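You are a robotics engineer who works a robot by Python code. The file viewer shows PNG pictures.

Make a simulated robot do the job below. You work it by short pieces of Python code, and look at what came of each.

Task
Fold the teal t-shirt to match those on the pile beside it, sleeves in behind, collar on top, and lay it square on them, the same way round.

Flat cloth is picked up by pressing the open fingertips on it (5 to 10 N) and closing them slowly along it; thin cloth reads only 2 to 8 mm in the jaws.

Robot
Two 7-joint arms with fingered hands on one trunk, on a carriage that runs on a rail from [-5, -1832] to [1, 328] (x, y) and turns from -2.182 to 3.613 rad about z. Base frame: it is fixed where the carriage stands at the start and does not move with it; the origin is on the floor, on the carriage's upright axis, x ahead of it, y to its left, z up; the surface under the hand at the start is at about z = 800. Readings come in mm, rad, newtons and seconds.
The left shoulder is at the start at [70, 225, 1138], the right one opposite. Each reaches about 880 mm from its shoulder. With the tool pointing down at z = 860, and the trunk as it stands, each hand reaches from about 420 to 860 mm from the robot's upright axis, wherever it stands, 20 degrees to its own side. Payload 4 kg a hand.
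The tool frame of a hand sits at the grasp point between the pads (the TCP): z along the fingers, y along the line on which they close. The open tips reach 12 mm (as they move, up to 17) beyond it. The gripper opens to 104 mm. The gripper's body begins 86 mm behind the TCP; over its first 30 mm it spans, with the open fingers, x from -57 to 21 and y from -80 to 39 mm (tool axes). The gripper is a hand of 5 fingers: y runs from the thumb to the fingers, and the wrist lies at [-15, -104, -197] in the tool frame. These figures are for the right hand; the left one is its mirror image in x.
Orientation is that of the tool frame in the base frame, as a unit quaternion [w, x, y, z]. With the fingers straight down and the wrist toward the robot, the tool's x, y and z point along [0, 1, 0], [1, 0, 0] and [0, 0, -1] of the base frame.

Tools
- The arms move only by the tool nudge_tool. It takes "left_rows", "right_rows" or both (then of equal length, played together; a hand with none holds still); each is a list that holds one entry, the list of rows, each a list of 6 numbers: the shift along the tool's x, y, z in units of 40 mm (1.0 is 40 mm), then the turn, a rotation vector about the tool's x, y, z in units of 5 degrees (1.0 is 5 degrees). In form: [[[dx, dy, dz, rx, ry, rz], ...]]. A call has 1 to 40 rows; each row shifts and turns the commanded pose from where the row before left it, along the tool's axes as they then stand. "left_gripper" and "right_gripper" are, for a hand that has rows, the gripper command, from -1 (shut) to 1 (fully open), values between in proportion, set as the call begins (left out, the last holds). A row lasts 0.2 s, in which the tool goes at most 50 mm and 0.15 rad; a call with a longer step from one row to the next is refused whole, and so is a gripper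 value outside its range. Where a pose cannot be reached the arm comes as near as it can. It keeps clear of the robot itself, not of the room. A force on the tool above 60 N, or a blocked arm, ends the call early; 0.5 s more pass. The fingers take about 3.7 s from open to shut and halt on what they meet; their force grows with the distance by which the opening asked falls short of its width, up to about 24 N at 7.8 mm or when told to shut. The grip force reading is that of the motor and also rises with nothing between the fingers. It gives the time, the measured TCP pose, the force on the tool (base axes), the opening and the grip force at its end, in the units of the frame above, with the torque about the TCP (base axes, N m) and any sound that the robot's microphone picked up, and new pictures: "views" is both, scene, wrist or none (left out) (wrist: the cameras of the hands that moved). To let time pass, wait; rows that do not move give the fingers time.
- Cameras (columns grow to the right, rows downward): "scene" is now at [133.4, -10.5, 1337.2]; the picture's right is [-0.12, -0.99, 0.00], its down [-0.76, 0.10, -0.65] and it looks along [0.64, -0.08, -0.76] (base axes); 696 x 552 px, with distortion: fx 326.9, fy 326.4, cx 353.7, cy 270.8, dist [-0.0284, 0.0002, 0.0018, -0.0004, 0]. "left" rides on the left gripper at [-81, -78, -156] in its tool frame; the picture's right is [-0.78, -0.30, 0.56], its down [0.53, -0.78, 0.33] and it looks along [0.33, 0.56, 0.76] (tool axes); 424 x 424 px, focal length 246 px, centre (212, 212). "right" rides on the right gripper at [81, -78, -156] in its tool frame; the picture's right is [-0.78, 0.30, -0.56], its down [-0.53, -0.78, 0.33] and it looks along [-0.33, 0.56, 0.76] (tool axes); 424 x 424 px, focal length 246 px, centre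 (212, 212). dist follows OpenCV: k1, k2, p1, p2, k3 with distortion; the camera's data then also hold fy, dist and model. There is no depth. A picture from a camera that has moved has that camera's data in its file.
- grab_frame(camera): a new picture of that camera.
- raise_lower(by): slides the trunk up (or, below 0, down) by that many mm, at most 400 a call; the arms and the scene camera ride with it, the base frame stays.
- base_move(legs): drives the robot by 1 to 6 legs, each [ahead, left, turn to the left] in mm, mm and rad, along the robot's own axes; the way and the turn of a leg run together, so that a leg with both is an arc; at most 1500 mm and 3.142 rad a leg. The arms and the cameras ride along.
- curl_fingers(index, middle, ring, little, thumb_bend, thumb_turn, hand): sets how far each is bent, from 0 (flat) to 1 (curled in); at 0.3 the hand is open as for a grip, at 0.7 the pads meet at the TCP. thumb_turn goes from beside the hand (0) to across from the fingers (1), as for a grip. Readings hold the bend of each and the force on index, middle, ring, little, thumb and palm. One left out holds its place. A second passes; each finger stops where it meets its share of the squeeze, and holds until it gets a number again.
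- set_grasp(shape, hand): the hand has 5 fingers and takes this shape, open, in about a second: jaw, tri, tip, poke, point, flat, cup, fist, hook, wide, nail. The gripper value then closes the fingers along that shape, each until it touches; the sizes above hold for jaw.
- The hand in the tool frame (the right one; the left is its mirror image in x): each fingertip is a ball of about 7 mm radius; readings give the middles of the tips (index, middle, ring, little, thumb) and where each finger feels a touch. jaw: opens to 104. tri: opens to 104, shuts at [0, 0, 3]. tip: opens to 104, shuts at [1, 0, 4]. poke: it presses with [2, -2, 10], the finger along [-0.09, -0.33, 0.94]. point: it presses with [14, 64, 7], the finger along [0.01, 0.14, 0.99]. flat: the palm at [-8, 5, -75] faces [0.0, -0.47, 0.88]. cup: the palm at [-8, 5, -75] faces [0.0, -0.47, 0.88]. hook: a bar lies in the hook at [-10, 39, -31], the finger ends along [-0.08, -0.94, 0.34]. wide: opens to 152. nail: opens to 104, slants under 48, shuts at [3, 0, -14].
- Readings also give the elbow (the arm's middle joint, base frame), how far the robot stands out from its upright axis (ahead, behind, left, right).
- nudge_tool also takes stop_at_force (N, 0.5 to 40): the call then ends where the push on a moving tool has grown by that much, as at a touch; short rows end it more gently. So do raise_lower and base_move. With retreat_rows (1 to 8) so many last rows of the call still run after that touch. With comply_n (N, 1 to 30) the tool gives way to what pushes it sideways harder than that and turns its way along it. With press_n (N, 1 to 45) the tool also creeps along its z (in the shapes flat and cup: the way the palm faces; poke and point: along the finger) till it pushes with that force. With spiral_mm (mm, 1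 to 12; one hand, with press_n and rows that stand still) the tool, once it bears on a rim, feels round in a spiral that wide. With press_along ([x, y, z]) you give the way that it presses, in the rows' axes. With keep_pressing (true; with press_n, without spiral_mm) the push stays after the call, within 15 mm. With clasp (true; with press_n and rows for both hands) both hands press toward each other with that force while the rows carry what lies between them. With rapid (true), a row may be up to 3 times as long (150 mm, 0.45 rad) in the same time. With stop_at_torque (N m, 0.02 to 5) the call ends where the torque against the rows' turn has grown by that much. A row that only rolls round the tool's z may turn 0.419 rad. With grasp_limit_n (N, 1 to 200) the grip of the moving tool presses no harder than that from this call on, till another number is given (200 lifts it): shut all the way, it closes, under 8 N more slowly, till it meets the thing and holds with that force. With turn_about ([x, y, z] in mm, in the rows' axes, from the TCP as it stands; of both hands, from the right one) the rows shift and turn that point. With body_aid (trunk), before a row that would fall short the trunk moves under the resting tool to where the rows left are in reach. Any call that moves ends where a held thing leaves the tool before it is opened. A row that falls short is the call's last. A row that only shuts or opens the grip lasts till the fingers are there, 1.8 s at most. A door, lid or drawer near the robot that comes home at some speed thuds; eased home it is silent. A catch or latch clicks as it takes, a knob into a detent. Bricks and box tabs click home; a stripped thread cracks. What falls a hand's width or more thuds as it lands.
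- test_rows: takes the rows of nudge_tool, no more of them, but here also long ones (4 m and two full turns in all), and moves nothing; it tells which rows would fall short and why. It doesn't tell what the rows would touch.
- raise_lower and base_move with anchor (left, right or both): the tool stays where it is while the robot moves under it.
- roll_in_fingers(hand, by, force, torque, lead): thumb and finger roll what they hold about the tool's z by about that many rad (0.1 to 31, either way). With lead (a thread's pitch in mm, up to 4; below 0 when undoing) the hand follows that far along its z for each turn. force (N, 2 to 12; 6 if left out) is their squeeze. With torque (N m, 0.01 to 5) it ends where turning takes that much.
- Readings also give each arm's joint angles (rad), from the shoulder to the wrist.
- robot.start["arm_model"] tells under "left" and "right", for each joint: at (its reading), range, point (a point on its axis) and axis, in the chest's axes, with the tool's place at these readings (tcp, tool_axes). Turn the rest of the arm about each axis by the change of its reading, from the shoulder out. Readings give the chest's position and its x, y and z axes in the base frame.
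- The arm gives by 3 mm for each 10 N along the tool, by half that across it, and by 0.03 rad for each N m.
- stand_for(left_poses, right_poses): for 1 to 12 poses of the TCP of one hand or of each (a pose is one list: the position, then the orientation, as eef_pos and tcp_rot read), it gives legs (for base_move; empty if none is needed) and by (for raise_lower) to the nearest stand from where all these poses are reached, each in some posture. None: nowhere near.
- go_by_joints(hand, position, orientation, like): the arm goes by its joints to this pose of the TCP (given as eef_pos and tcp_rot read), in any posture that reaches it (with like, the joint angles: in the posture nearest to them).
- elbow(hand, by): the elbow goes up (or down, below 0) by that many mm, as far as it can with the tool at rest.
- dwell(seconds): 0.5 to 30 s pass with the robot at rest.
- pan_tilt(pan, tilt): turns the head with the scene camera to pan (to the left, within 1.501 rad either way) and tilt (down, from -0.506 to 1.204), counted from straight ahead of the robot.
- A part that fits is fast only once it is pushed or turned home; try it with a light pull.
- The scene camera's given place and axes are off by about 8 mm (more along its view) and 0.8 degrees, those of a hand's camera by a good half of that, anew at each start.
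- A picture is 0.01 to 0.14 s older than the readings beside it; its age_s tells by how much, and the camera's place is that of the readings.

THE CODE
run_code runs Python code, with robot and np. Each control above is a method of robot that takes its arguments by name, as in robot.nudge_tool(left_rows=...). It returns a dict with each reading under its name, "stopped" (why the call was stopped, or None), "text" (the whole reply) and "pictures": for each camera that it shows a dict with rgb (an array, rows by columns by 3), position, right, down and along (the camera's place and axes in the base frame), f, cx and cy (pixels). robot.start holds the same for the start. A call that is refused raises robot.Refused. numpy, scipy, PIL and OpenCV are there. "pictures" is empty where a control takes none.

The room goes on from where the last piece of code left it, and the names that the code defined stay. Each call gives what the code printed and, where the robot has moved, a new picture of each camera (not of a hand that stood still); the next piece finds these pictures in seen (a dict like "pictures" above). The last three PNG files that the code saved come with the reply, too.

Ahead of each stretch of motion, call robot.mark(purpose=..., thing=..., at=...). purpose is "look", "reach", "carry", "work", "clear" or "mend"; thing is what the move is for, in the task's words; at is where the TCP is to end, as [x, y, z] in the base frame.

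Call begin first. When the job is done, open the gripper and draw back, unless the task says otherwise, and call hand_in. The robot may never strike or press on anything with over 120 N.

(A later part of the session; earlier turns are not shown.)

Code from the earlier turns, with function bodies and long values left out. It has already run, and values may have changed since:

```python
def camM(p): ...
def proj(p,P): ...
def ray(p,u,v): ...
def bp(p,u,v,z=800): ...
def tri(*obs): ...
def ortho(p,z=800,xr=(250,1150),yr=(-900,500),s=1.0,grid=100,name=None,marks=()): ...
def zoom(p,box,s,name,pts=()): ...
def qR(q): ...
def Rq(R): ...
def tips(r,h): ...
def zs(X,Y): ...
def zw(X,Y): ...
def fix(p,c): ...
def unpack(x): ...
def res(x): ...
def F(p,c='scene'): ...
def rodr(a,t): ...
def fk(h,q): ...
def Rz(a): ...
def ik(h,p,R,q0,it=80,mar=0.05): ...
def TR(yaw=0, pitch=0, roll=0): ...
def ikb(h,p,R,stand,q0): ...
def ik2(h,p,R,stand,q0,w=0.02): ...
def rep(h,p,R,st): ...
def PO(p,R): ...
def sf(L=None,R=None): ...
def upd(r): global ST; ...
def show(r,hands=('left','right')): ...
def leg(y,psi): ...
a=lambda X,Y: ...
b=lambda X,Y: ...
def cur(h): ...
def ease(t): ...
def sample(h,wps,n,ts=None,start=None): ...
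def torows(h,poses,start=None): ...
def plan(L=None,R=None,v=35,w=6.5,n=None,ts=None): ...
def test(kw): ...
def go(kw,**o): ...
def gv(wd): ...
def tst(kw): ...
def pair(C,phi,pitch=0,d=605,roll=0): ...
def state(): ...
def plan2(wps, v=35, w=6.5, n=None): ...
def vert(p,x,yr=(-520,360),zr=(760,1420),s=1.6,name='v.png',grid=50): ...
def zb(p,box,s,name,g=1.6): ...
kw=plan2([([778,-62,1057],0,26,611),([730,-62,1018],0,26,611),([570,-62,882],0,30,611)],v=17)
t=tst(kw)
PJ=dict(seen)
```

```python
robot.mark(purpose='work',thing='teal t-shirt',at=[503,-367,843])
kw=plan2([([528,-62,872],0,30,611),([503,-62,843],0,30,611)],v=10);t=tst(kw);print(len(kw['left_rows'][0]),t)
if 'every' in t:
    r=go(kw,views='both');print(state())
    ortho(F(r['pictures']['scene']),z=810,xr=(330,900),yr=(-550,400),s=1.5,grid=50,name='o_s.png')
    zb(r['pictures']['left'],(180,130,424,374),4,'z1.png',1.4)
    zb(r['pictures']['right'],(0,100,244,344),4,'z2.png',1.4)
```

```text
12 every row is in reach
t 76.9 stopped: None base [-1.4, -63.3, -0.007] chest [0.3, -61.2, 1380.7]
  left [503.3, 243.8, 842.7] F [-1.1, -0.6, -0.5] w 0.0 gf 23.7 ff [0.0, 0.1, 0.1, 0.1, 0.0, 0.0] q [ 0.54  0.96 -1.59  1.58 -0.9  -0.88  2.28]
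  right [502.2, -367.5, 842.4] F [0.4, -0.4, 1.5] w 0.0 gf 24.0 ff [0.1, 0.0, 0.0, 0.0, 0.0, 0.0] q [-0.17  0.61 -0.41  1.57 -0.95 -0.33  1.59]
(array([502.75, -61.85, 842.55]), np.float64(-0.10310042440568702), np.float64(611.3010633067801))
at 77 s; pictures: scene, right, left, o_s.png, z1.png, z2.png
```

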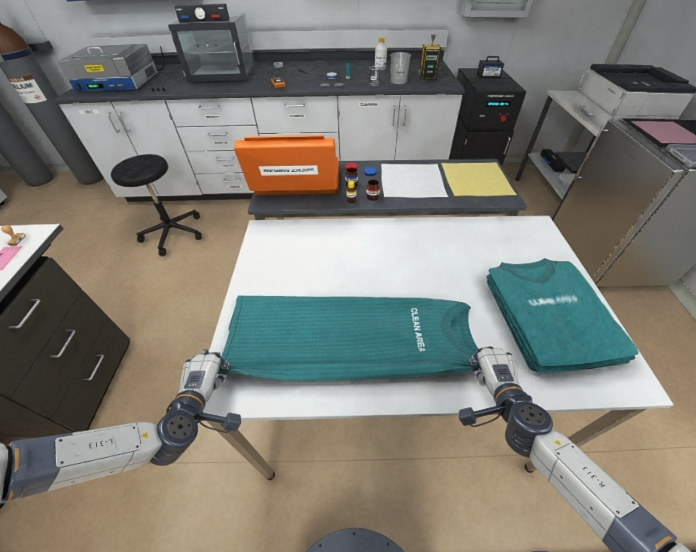

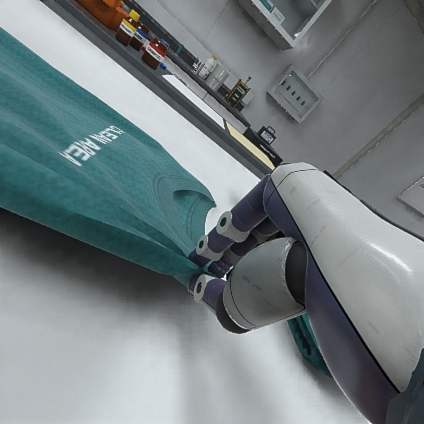

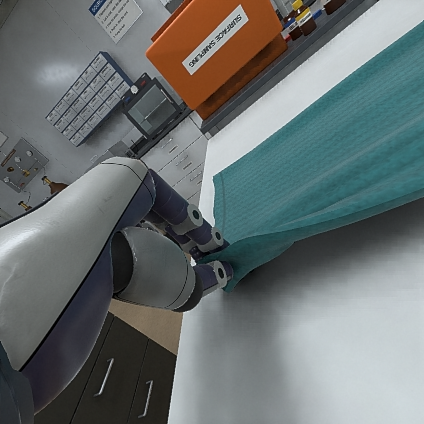

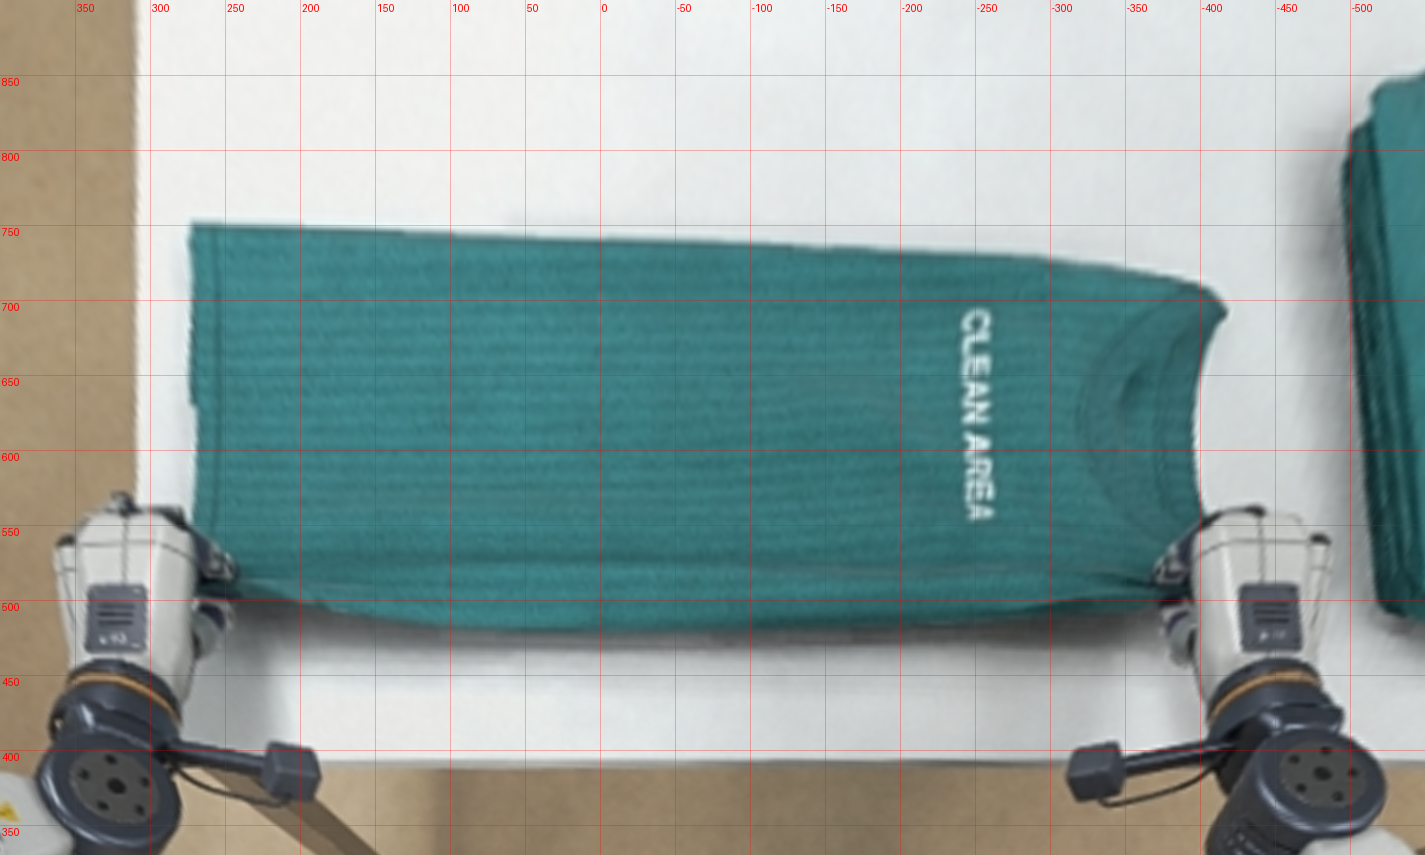

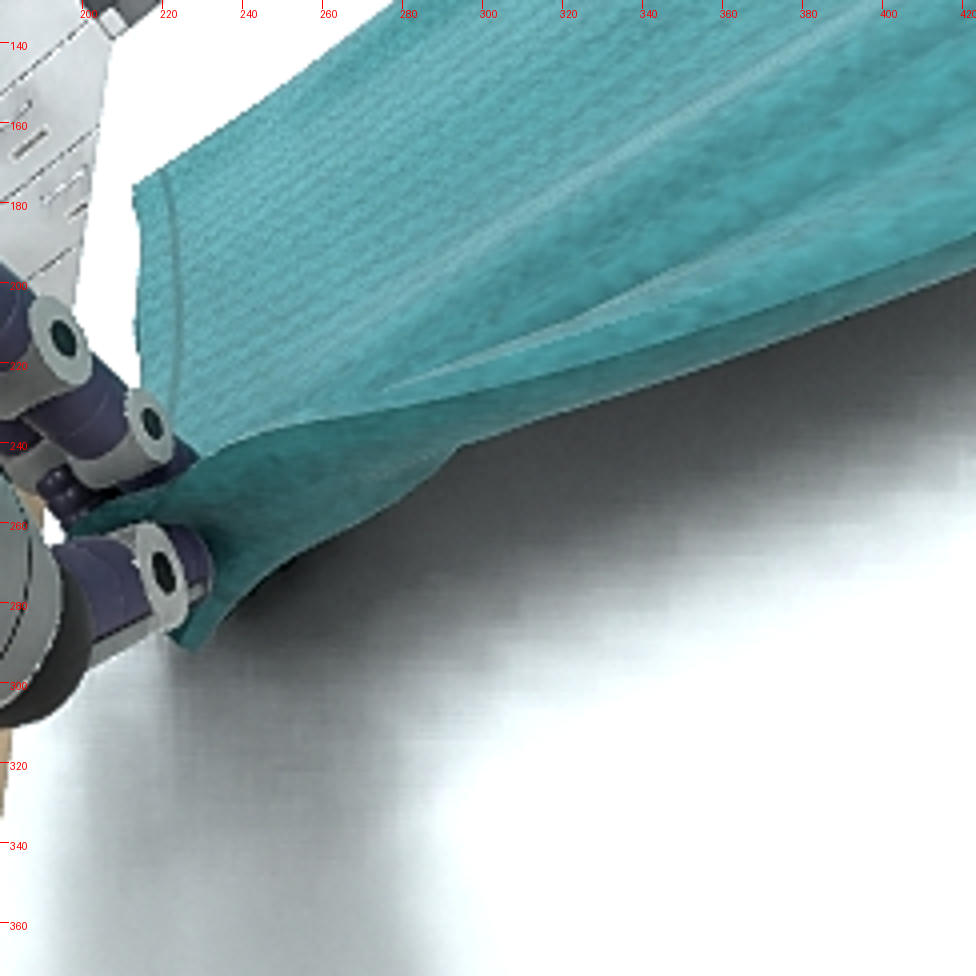

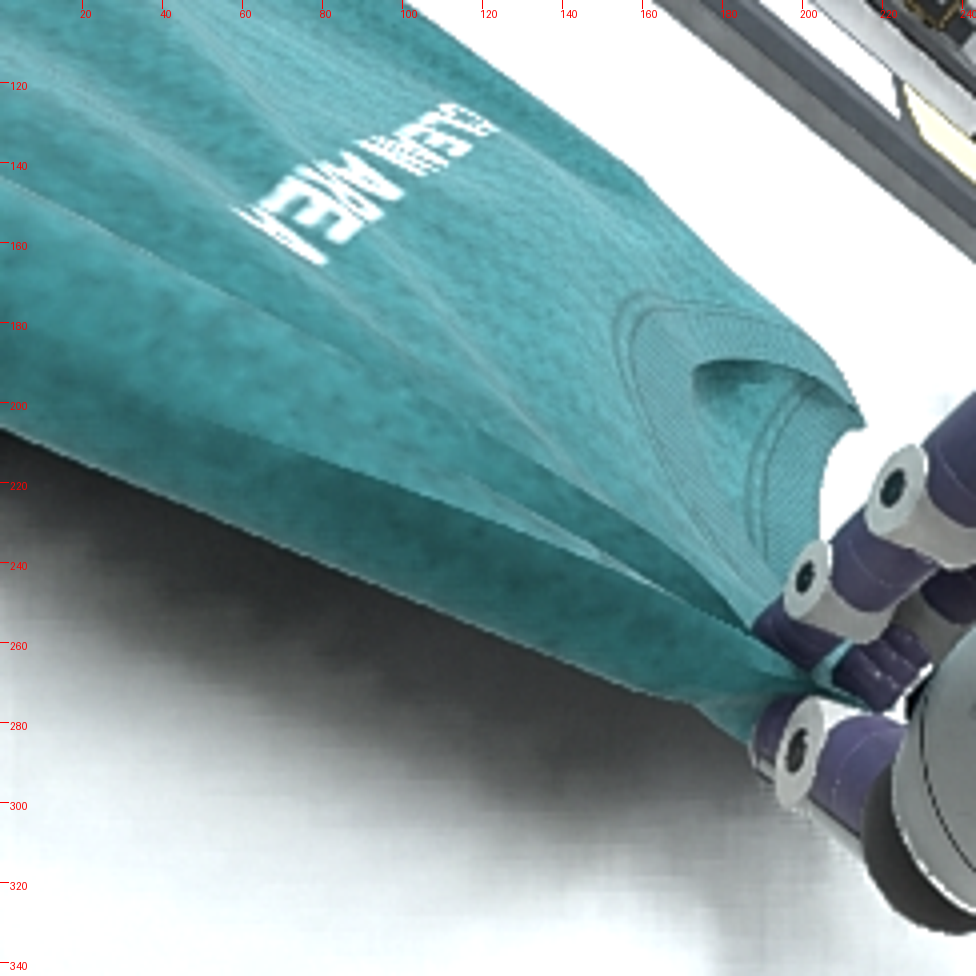

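```python
robot.mark(purpose='mend',thing='teal t-shirt',at=[832,-367,1072])
kw=plan2([([548,-62,925],0,30,611),([640,-62,1015],0,30,611),([755,-62,1064],0,28,611),([832,-62,1072],0,28,611)],v=22);t=tst(kw);print(len(kw['left_rows'][0]),t)
if 'every' in t:
    r=go(kw,views='both');print(state())
    ortho(F(r['pictures']['scene']),z=804,xr=(330,900),yr=(-550,400),s=1.5,grid=50,name='o_s.png')
    zb(r['pictures']['scene'],(340,205,500,375),7,'z1.png',1.7)
```

```text
27 every row is in reach
t 83.1 stopped: None base [-1.4, -63.3, -0.007] chest [0.5, -61.2, 1381.3]
  left [832.4, 241.5, 1071.5] F [-1.3, -0.3, -0.6] w 0.0 gf 24.2 ff [0.1, 0.0, 0.0, 0.0, 0.0, 0.0] q [ 1.32  0.59 -1.71  0.9   0.34 -0.31  1.36]
  right [832.9, -368.6, 1071.1] F [-0.2, -0.1, 0.7] w 0.0 gf 24.0 ff [0.0, 0.0, 0.0, 0.0, 0.0, 0.0] q [ 1.04  0.52 -1.02  0.87  0.48 -0.41  0.64]
(array([ 832.65,  -63.55, 1071.3 ]), np.float64(0.04695604547260027), np.float64(610.1003360103975))
at 84 s; pictures: scene, right, left, o_s.png, z1.png
```

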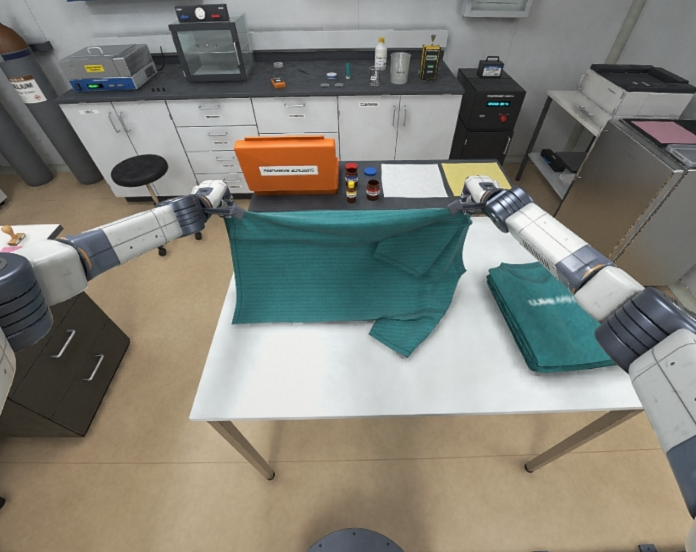

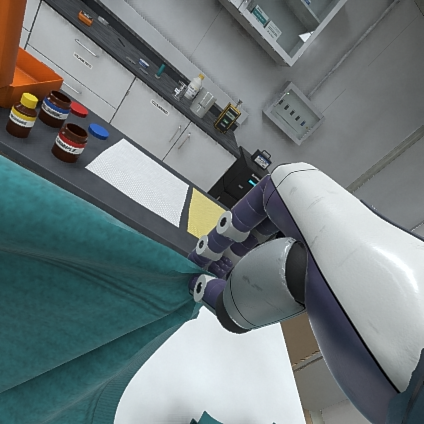

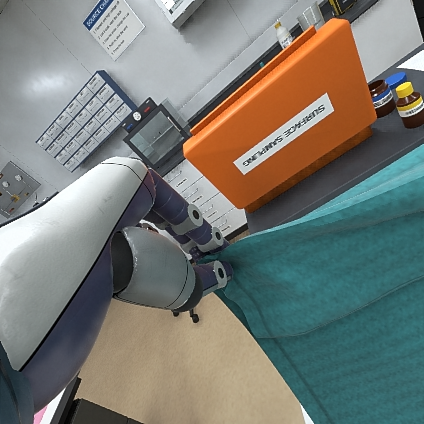

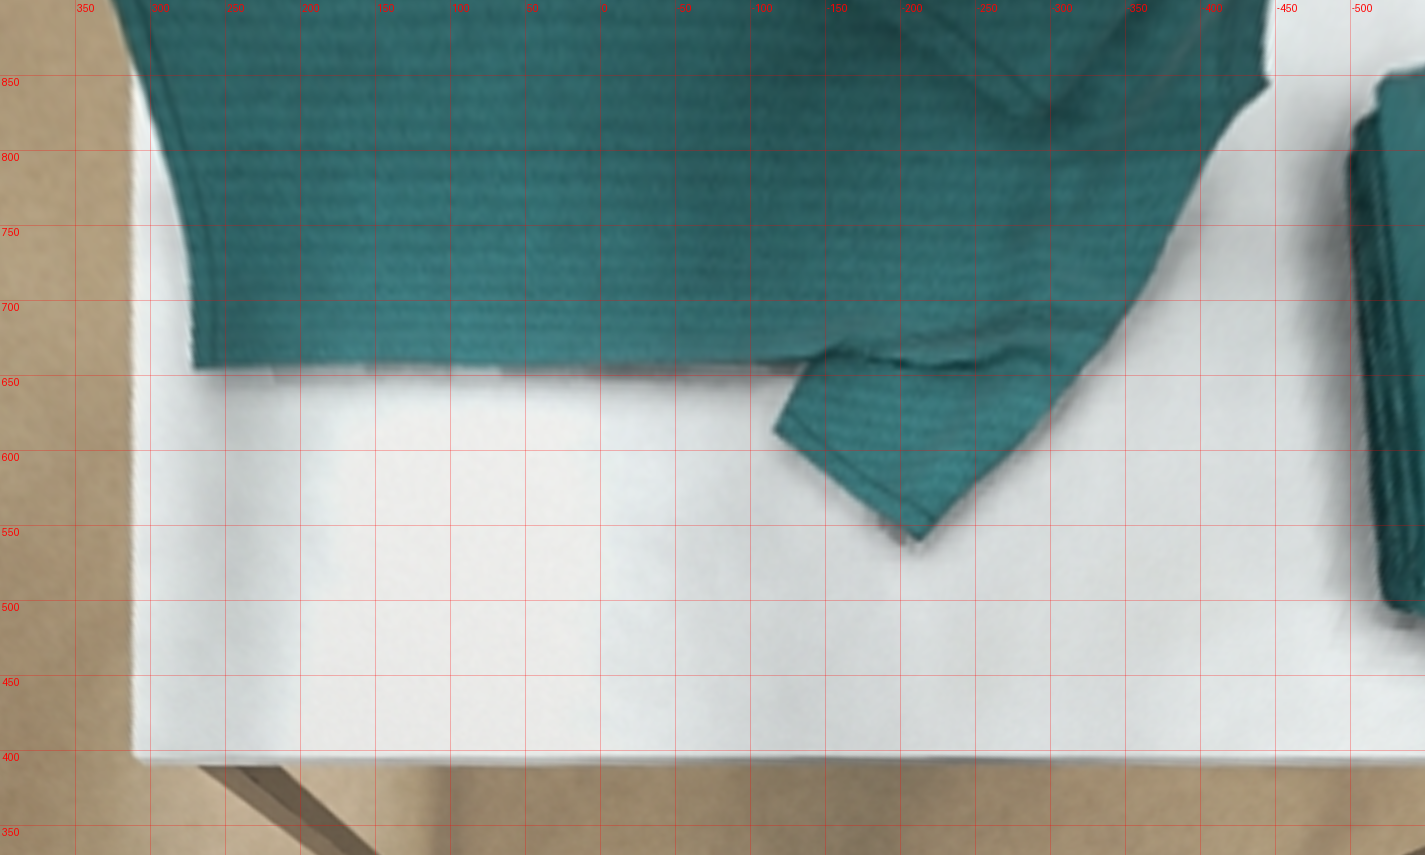

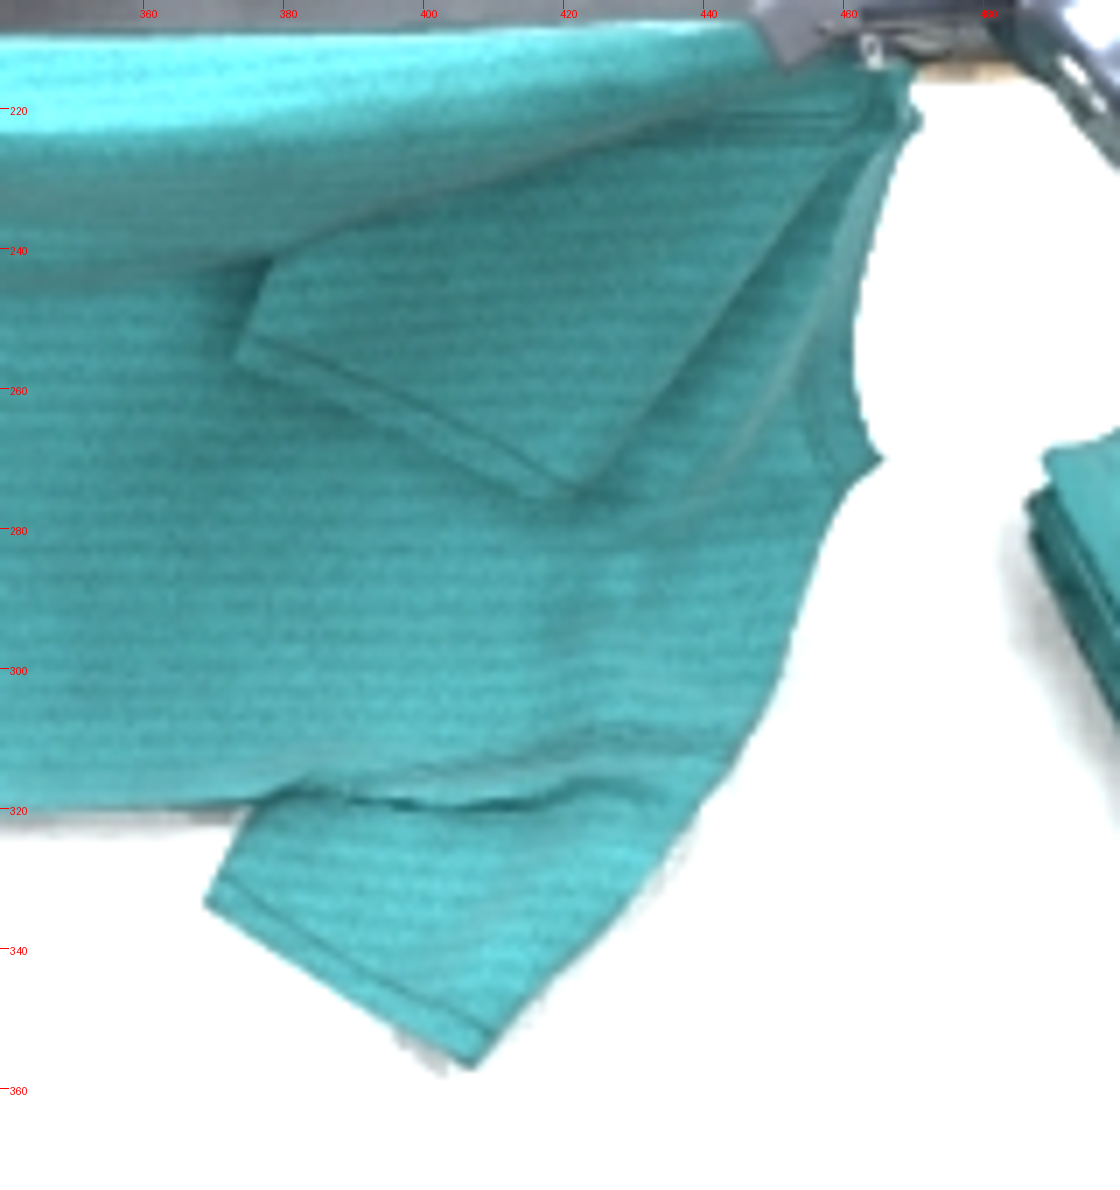

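```python
robot.mark(purpose='work',thing='teal t-shirt',at=[545,-367,920])
kw=plan2([([760,-62,1077],0,28,611),([690,-62,1053],0,30,611),([630,-62,1016],0,30,611),([575,-62,963],0,30,611),([545,-62,920],0,30,611)],v=20);t=tst(kw);print(len(kw['left_rows'][0]),t)
if 'every' in t:
    r=go(kw,views='both');print(state())
    ortho(F(r['pictures']['scene']),z=812,xr=(330,900),yr=(-550,400),s=1.5,grid=50,name='o_s.png')
    zb(r['pictures']['scene'],(190,250,520,400),5,'z1.png',1.5)
```

```text
24 every row is in reach
t 88.9 stopped: None base [-1.4, -63.3, -0.007] chest [0.3, -61.2, 1380.6]
  left [543.7, 243.8, 921.1] F [-1.3, -1.0, -0.6] w 0.0 gf 24.4 ff [0.0, 0.0, 0.1, 0.0, 0.1, 0.0] q [ 0.71  1.06 -1.6   1.75 -0.67 -0.83  2.08]
  right [544.2, -366.6, 920.1] F [0.2, -0.3, 0.9] w 0.0 gf 24.0 ff [0.1, 0.0, 0.0, 0.0, 0.0, 0.0] q [ 0.02  0.82 -0.6   1.74 -0.55 -0.53  1.44]
(array([543.95, -61.4 , 920.6 ]), np.float64(0.04693296747892579), np.float64(610.4010239178831))
at 90 s; pictures: scene, right, left, o_s.png, z1.png
```

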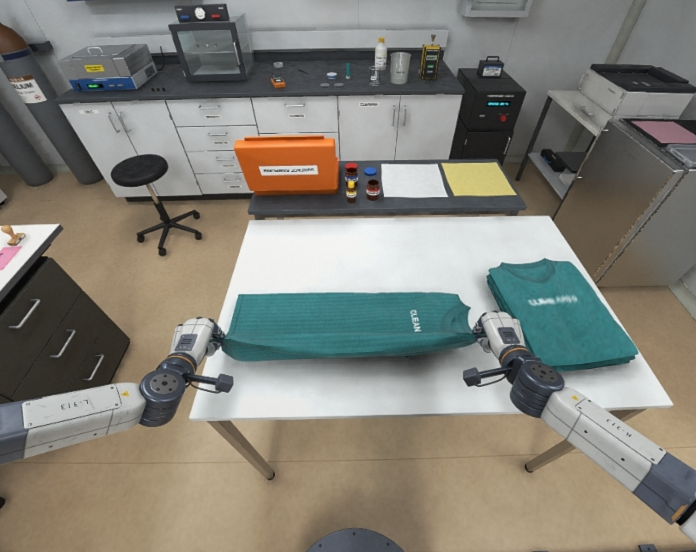

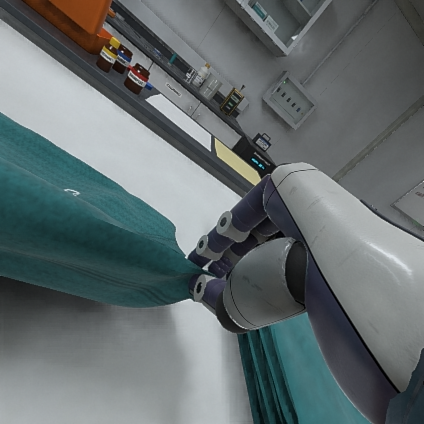

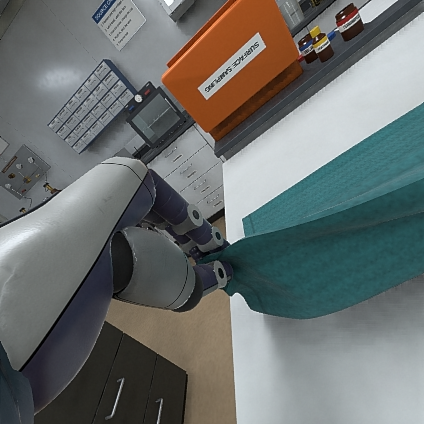

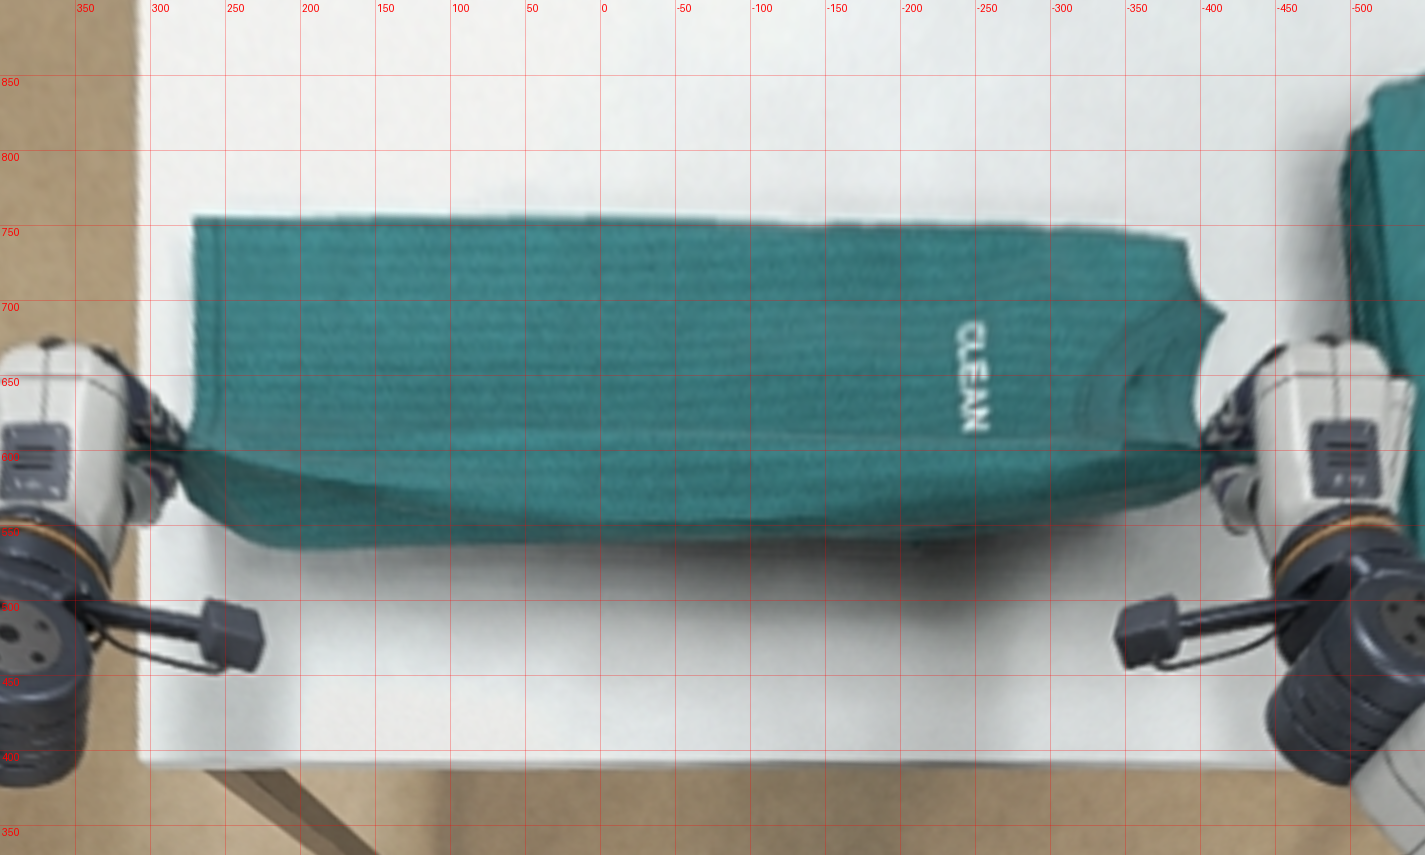

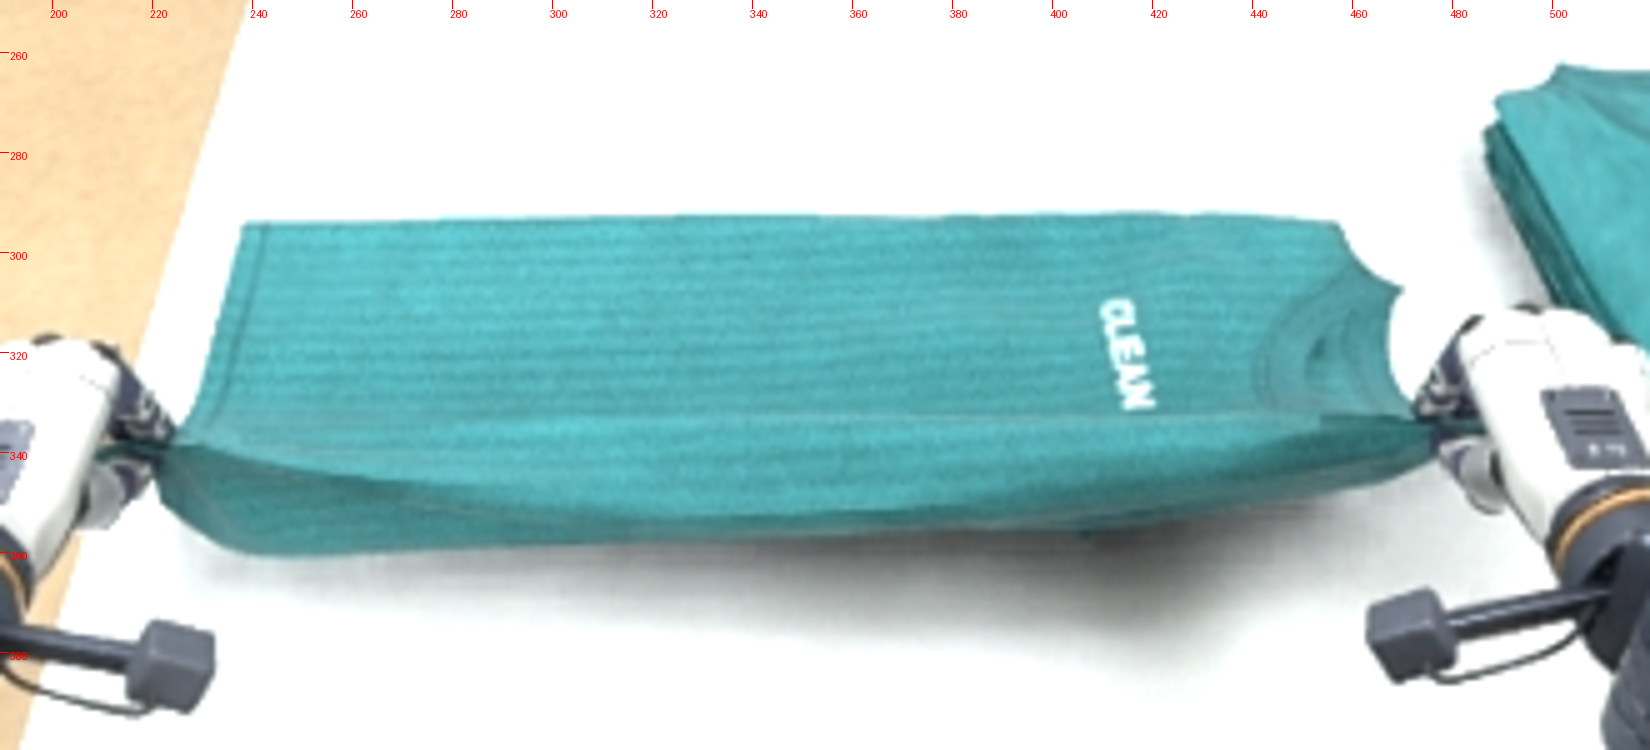

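```python
robot.mark(purpose='work',thing='teal t-shirt',at=[502,-367,836])
kw=plan2([([578,-62,906],0,30,611),([584,-62,886],0,30,611),([528,-62,862],0,31,611),([502,-62,836],0,33,610)],v=11);t=tst(kw);print(len(kw['left_rows'][0]),t)
if 'every' in t:
    r=go(kw,views='both',stop_at_force=None) if False else go(kw,views='both');print(state())
    print(tips(r,'left').round(),tips(r,'right').round())
    ortho(F(r['pictures']['scene']),z=812,xr=(330,900),yr=(-550,400),s=1.5,grid=50,name='o_s.png')
    zb(r['pictures']['left'],(180,130,424,374),4,'z1.png',1.4)
    zb(r['pictures']['right'],(0,100,244,344),4,'z2.png',1.4)
```

```text
24 every row is in reach
t 94.9 stopped: None base [-1.4, -63.3, -0.007] chest [0.1, -61.3, 1381.5]
  left [502.3, 243.0, 835.9] F [-1.3, -0.2, -0.2] w 0.0 gf 23.2 ff [0.0, 0.0, 0.0, 0.0, 0.1, 0.1] q [ 0.53  0.92 -1.63  1.52 -0.98 -0.94  2.35]
  right [502.1, -367.2, 836.2] F [0.3, -0.3, 1.4] w 0.0 gf 24.6 ff [0.0, 0.0, 0.0, 0.0, 0.1, 0.0] q [-0.22  0.48 -0.27  1.52 -1.28 -0.22  1.78]
(array([502.2 , -62.1 , 836.05]), np.float64(-0.018779343645153893), np.float64(610.2001065224424))
[[506. 236. 834.]
 [507. 254. 833.]
 [503. 270. 835.]
 [529. 286. 868.]
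 [494. 241. 827.]] [[ 503. -361.  833.]
 [ 505. -380.  832.]
 [ 503. -394.  836.]
 [ 497. -410.  848.]
 [ 489. -369.  825.]]
at 95 s; pictures: scene, right, left, o_s.png, z1.png, z2.png
```

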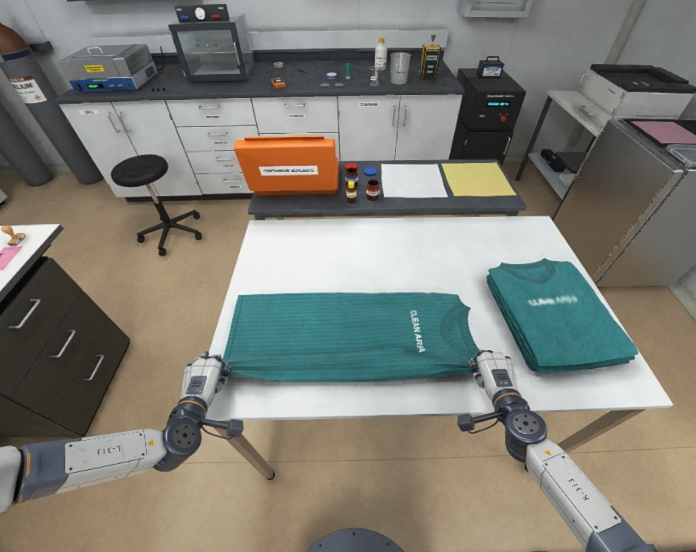

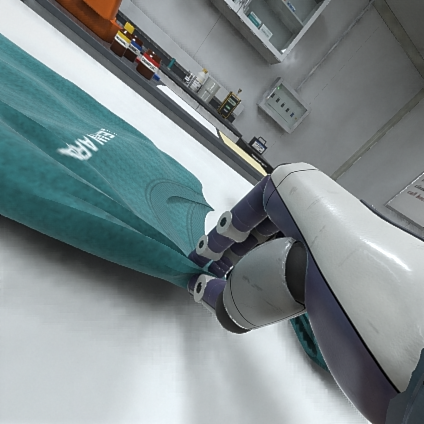

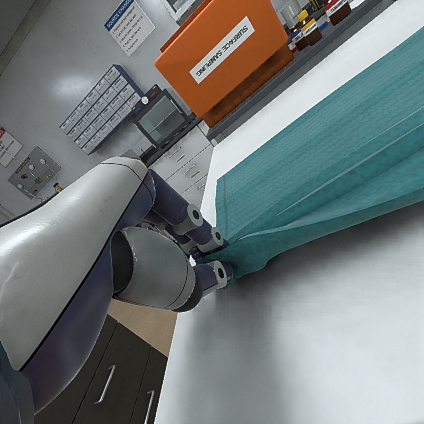

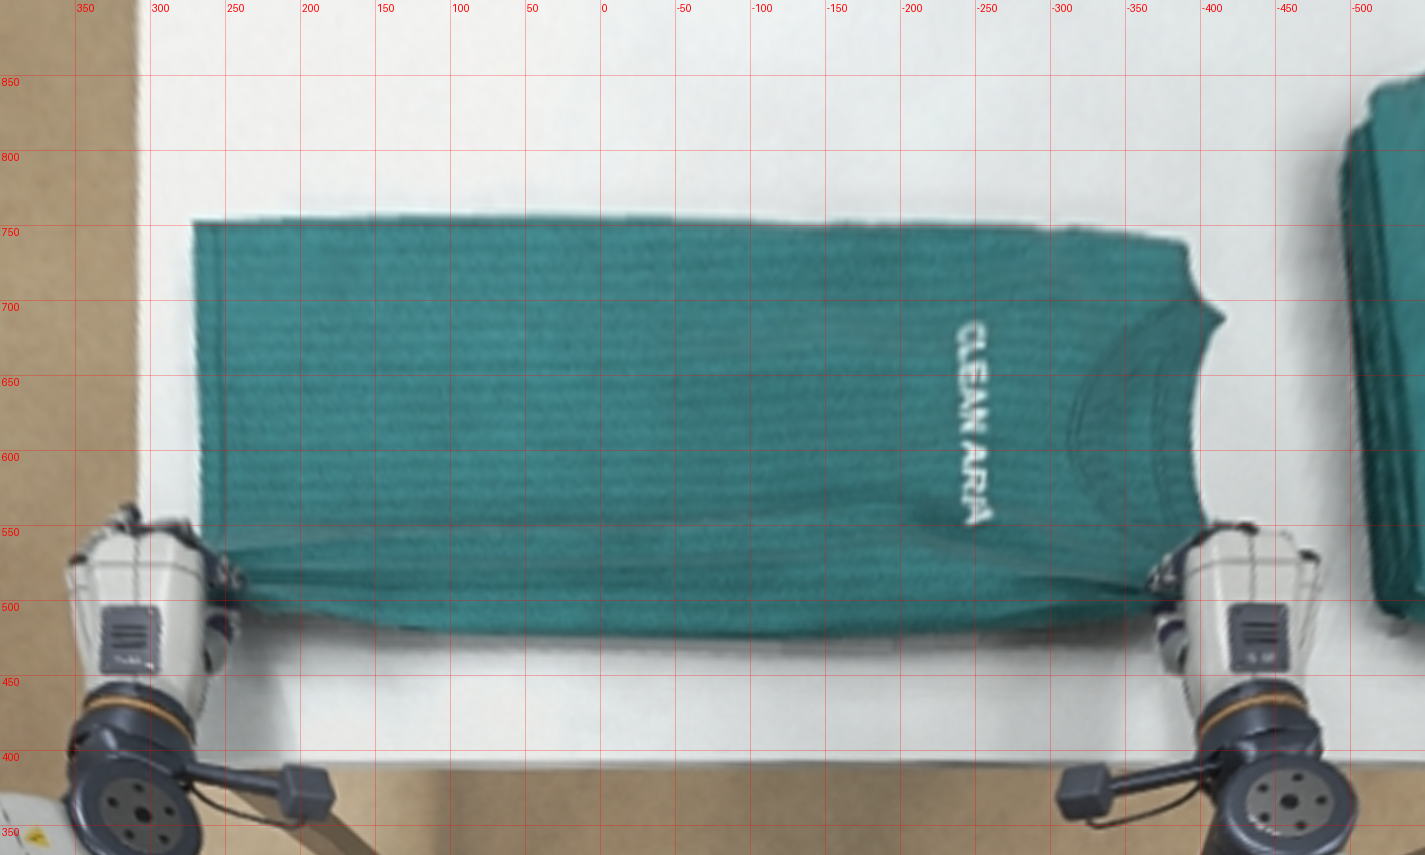

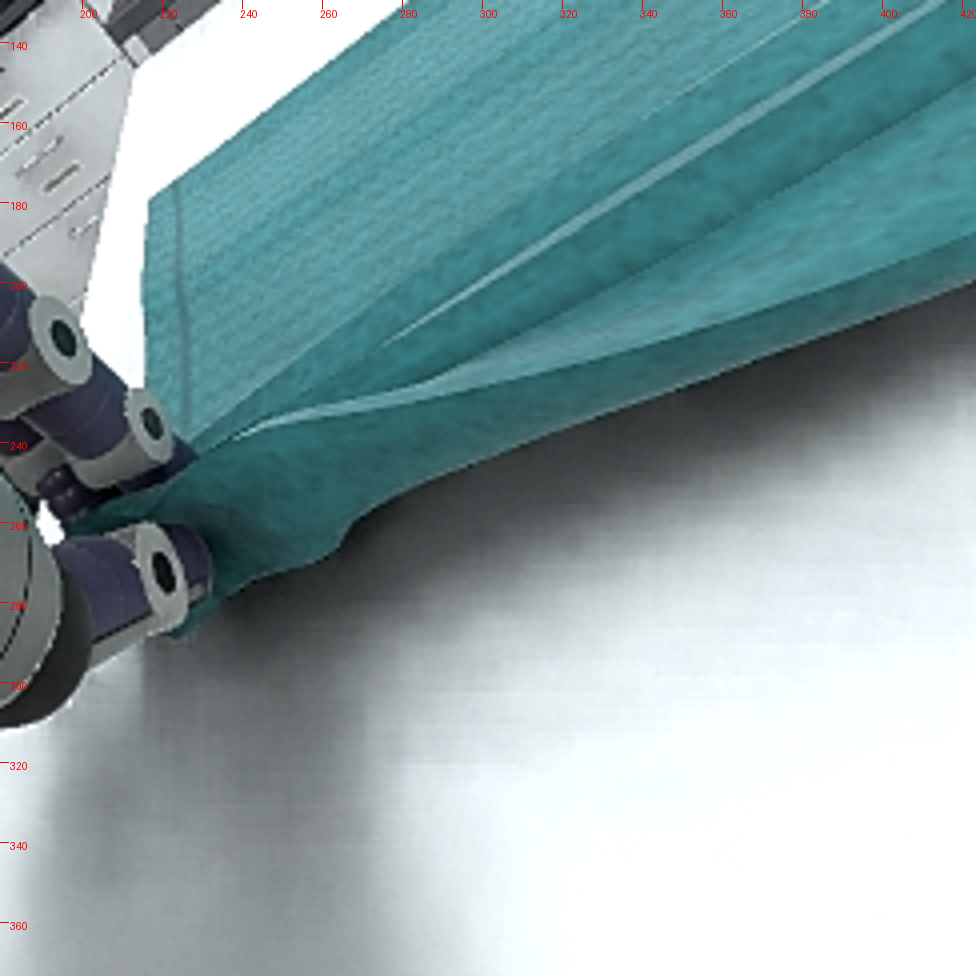

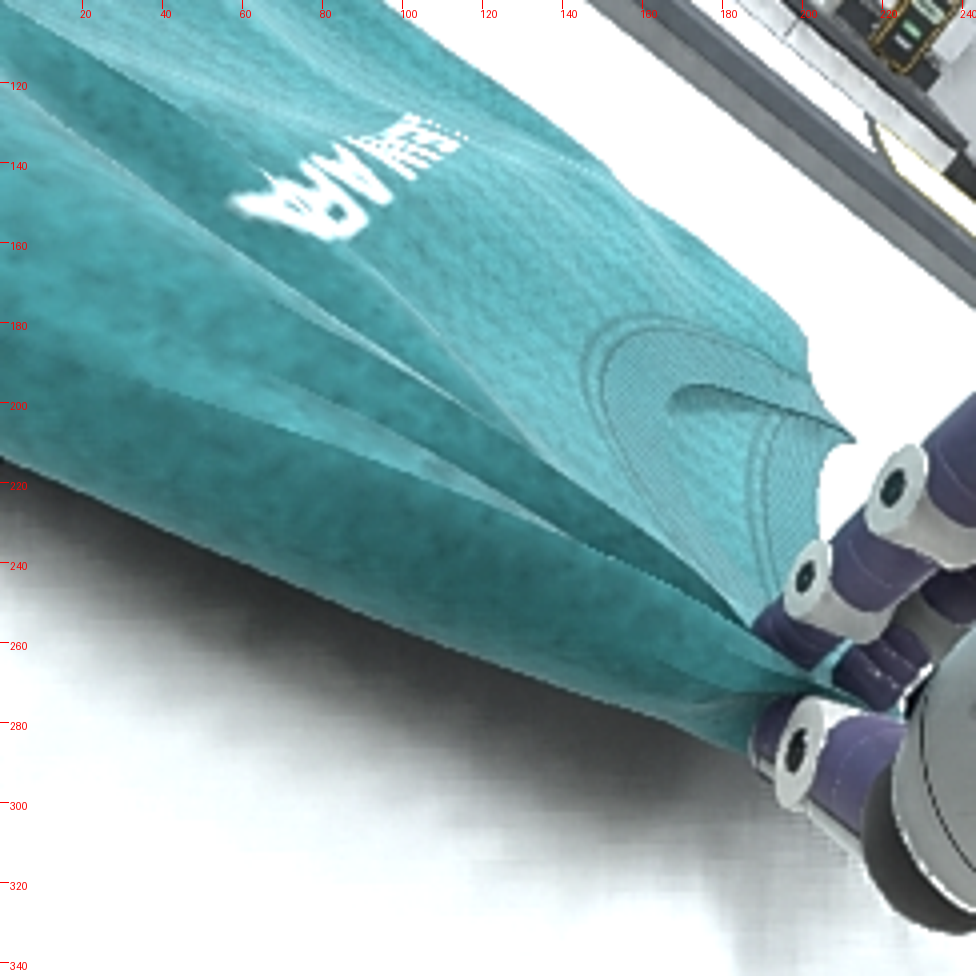

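```python
robot.mark(purpose='work',thing='teal t-shirt',at=[494,-367,833])
kw=plan(L=[([499,243,832],TR(0,35))],R=[([494,-367,833],TR(0,35))],n=3);print(tst(kw))
r=go(kw)
robot.mark(purpose='clear',thing='teal t-shirt',at=[440,-367,900])
pl,Rl=cur('left');pr,Rr=cur('right')
def rel(p,R,dy):
    return [(p,R)]*6+[(p+np.array(d),R) for d in [(-5,0,0),(-15,dy*.2,0),(-28,dy*.5,1),(-42,dy*.8,6),(-54,dy,20),(-60,dy,42),(-62,dy,64),(-62,dy,76)]]
kw={'left_rows':[torows('left',rel(pl,Rl,4))],'right_rows':[torows('right',rel(pr,Rr,-4))]};t=tst(kw);print(t)
if 'every' in t:
    r=go(kw,left_gripper=gv(34),right_gripper=gv(34),views='both')
    ortho(F(r['pictures']['scene']),z=812,xr=(330,900),yr=(-550,400),s=1.5,grid=50,name='o_s.png')
    zb(r['pictures']['left'],(180,60,424,304),4,'z1.png',1.4)
    zb(r['pictures']['right'],(0,60,244,304),4,'z2.png',1.4)
```

```text
every row is in reach
t 96.2 stopped: None base [-1.4, -63.3, -0.007] chest [0.5, -61.6, 1381.7]
  left [499.3, 243.2, 832.6] F [-1.4, -0.4, -0.4] w 0.0 gf 23.7 ff [0.0, 0.0, 0.1, 0.0, 0.1, 0.1] q [ 0.52  0.91 -1.63  1.5  -1.04 -0.96  2.4 ]
  right [494.6, -366.2, 832.7] F [0.4, -0.7, 1.6] w 0.0 gf 23.9 ff [0.1, 0.0, 0.1, 0.0, 0.0, 0.1] q [-0.24  0.46 -0.26  1.5  -1.58 -0.22  2.06]
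every row is in reach
t 100.5 stopped: None base [-1.4, -63.3, -0.007] chest [0.2, -61.0, 1380.3]
  left [437.3, 247.8, 907.9] F [-1.3, 0.1, -0.5] w 35.3 gf 0.2 ff [0.1, 0.0, 0.0, 0.1, 0.0, 0.0] q [ 0.48  1.15 -1.64  1.9  -1.   -1.07  2.26]
  right [432.0, -370.1, 909.3] F [0.0, -1.0, 1.5] w 35.1 gf 0.1 ff [0.0, 0.0, 0.1, 0.1, 0.0, 0.0] q [-0.5   0.65 -0.22  1.9  -1.08 -0.36  1.67]
at 101 s; pictures: scene, right, left, o_s.png, z1.png, z2.png
```

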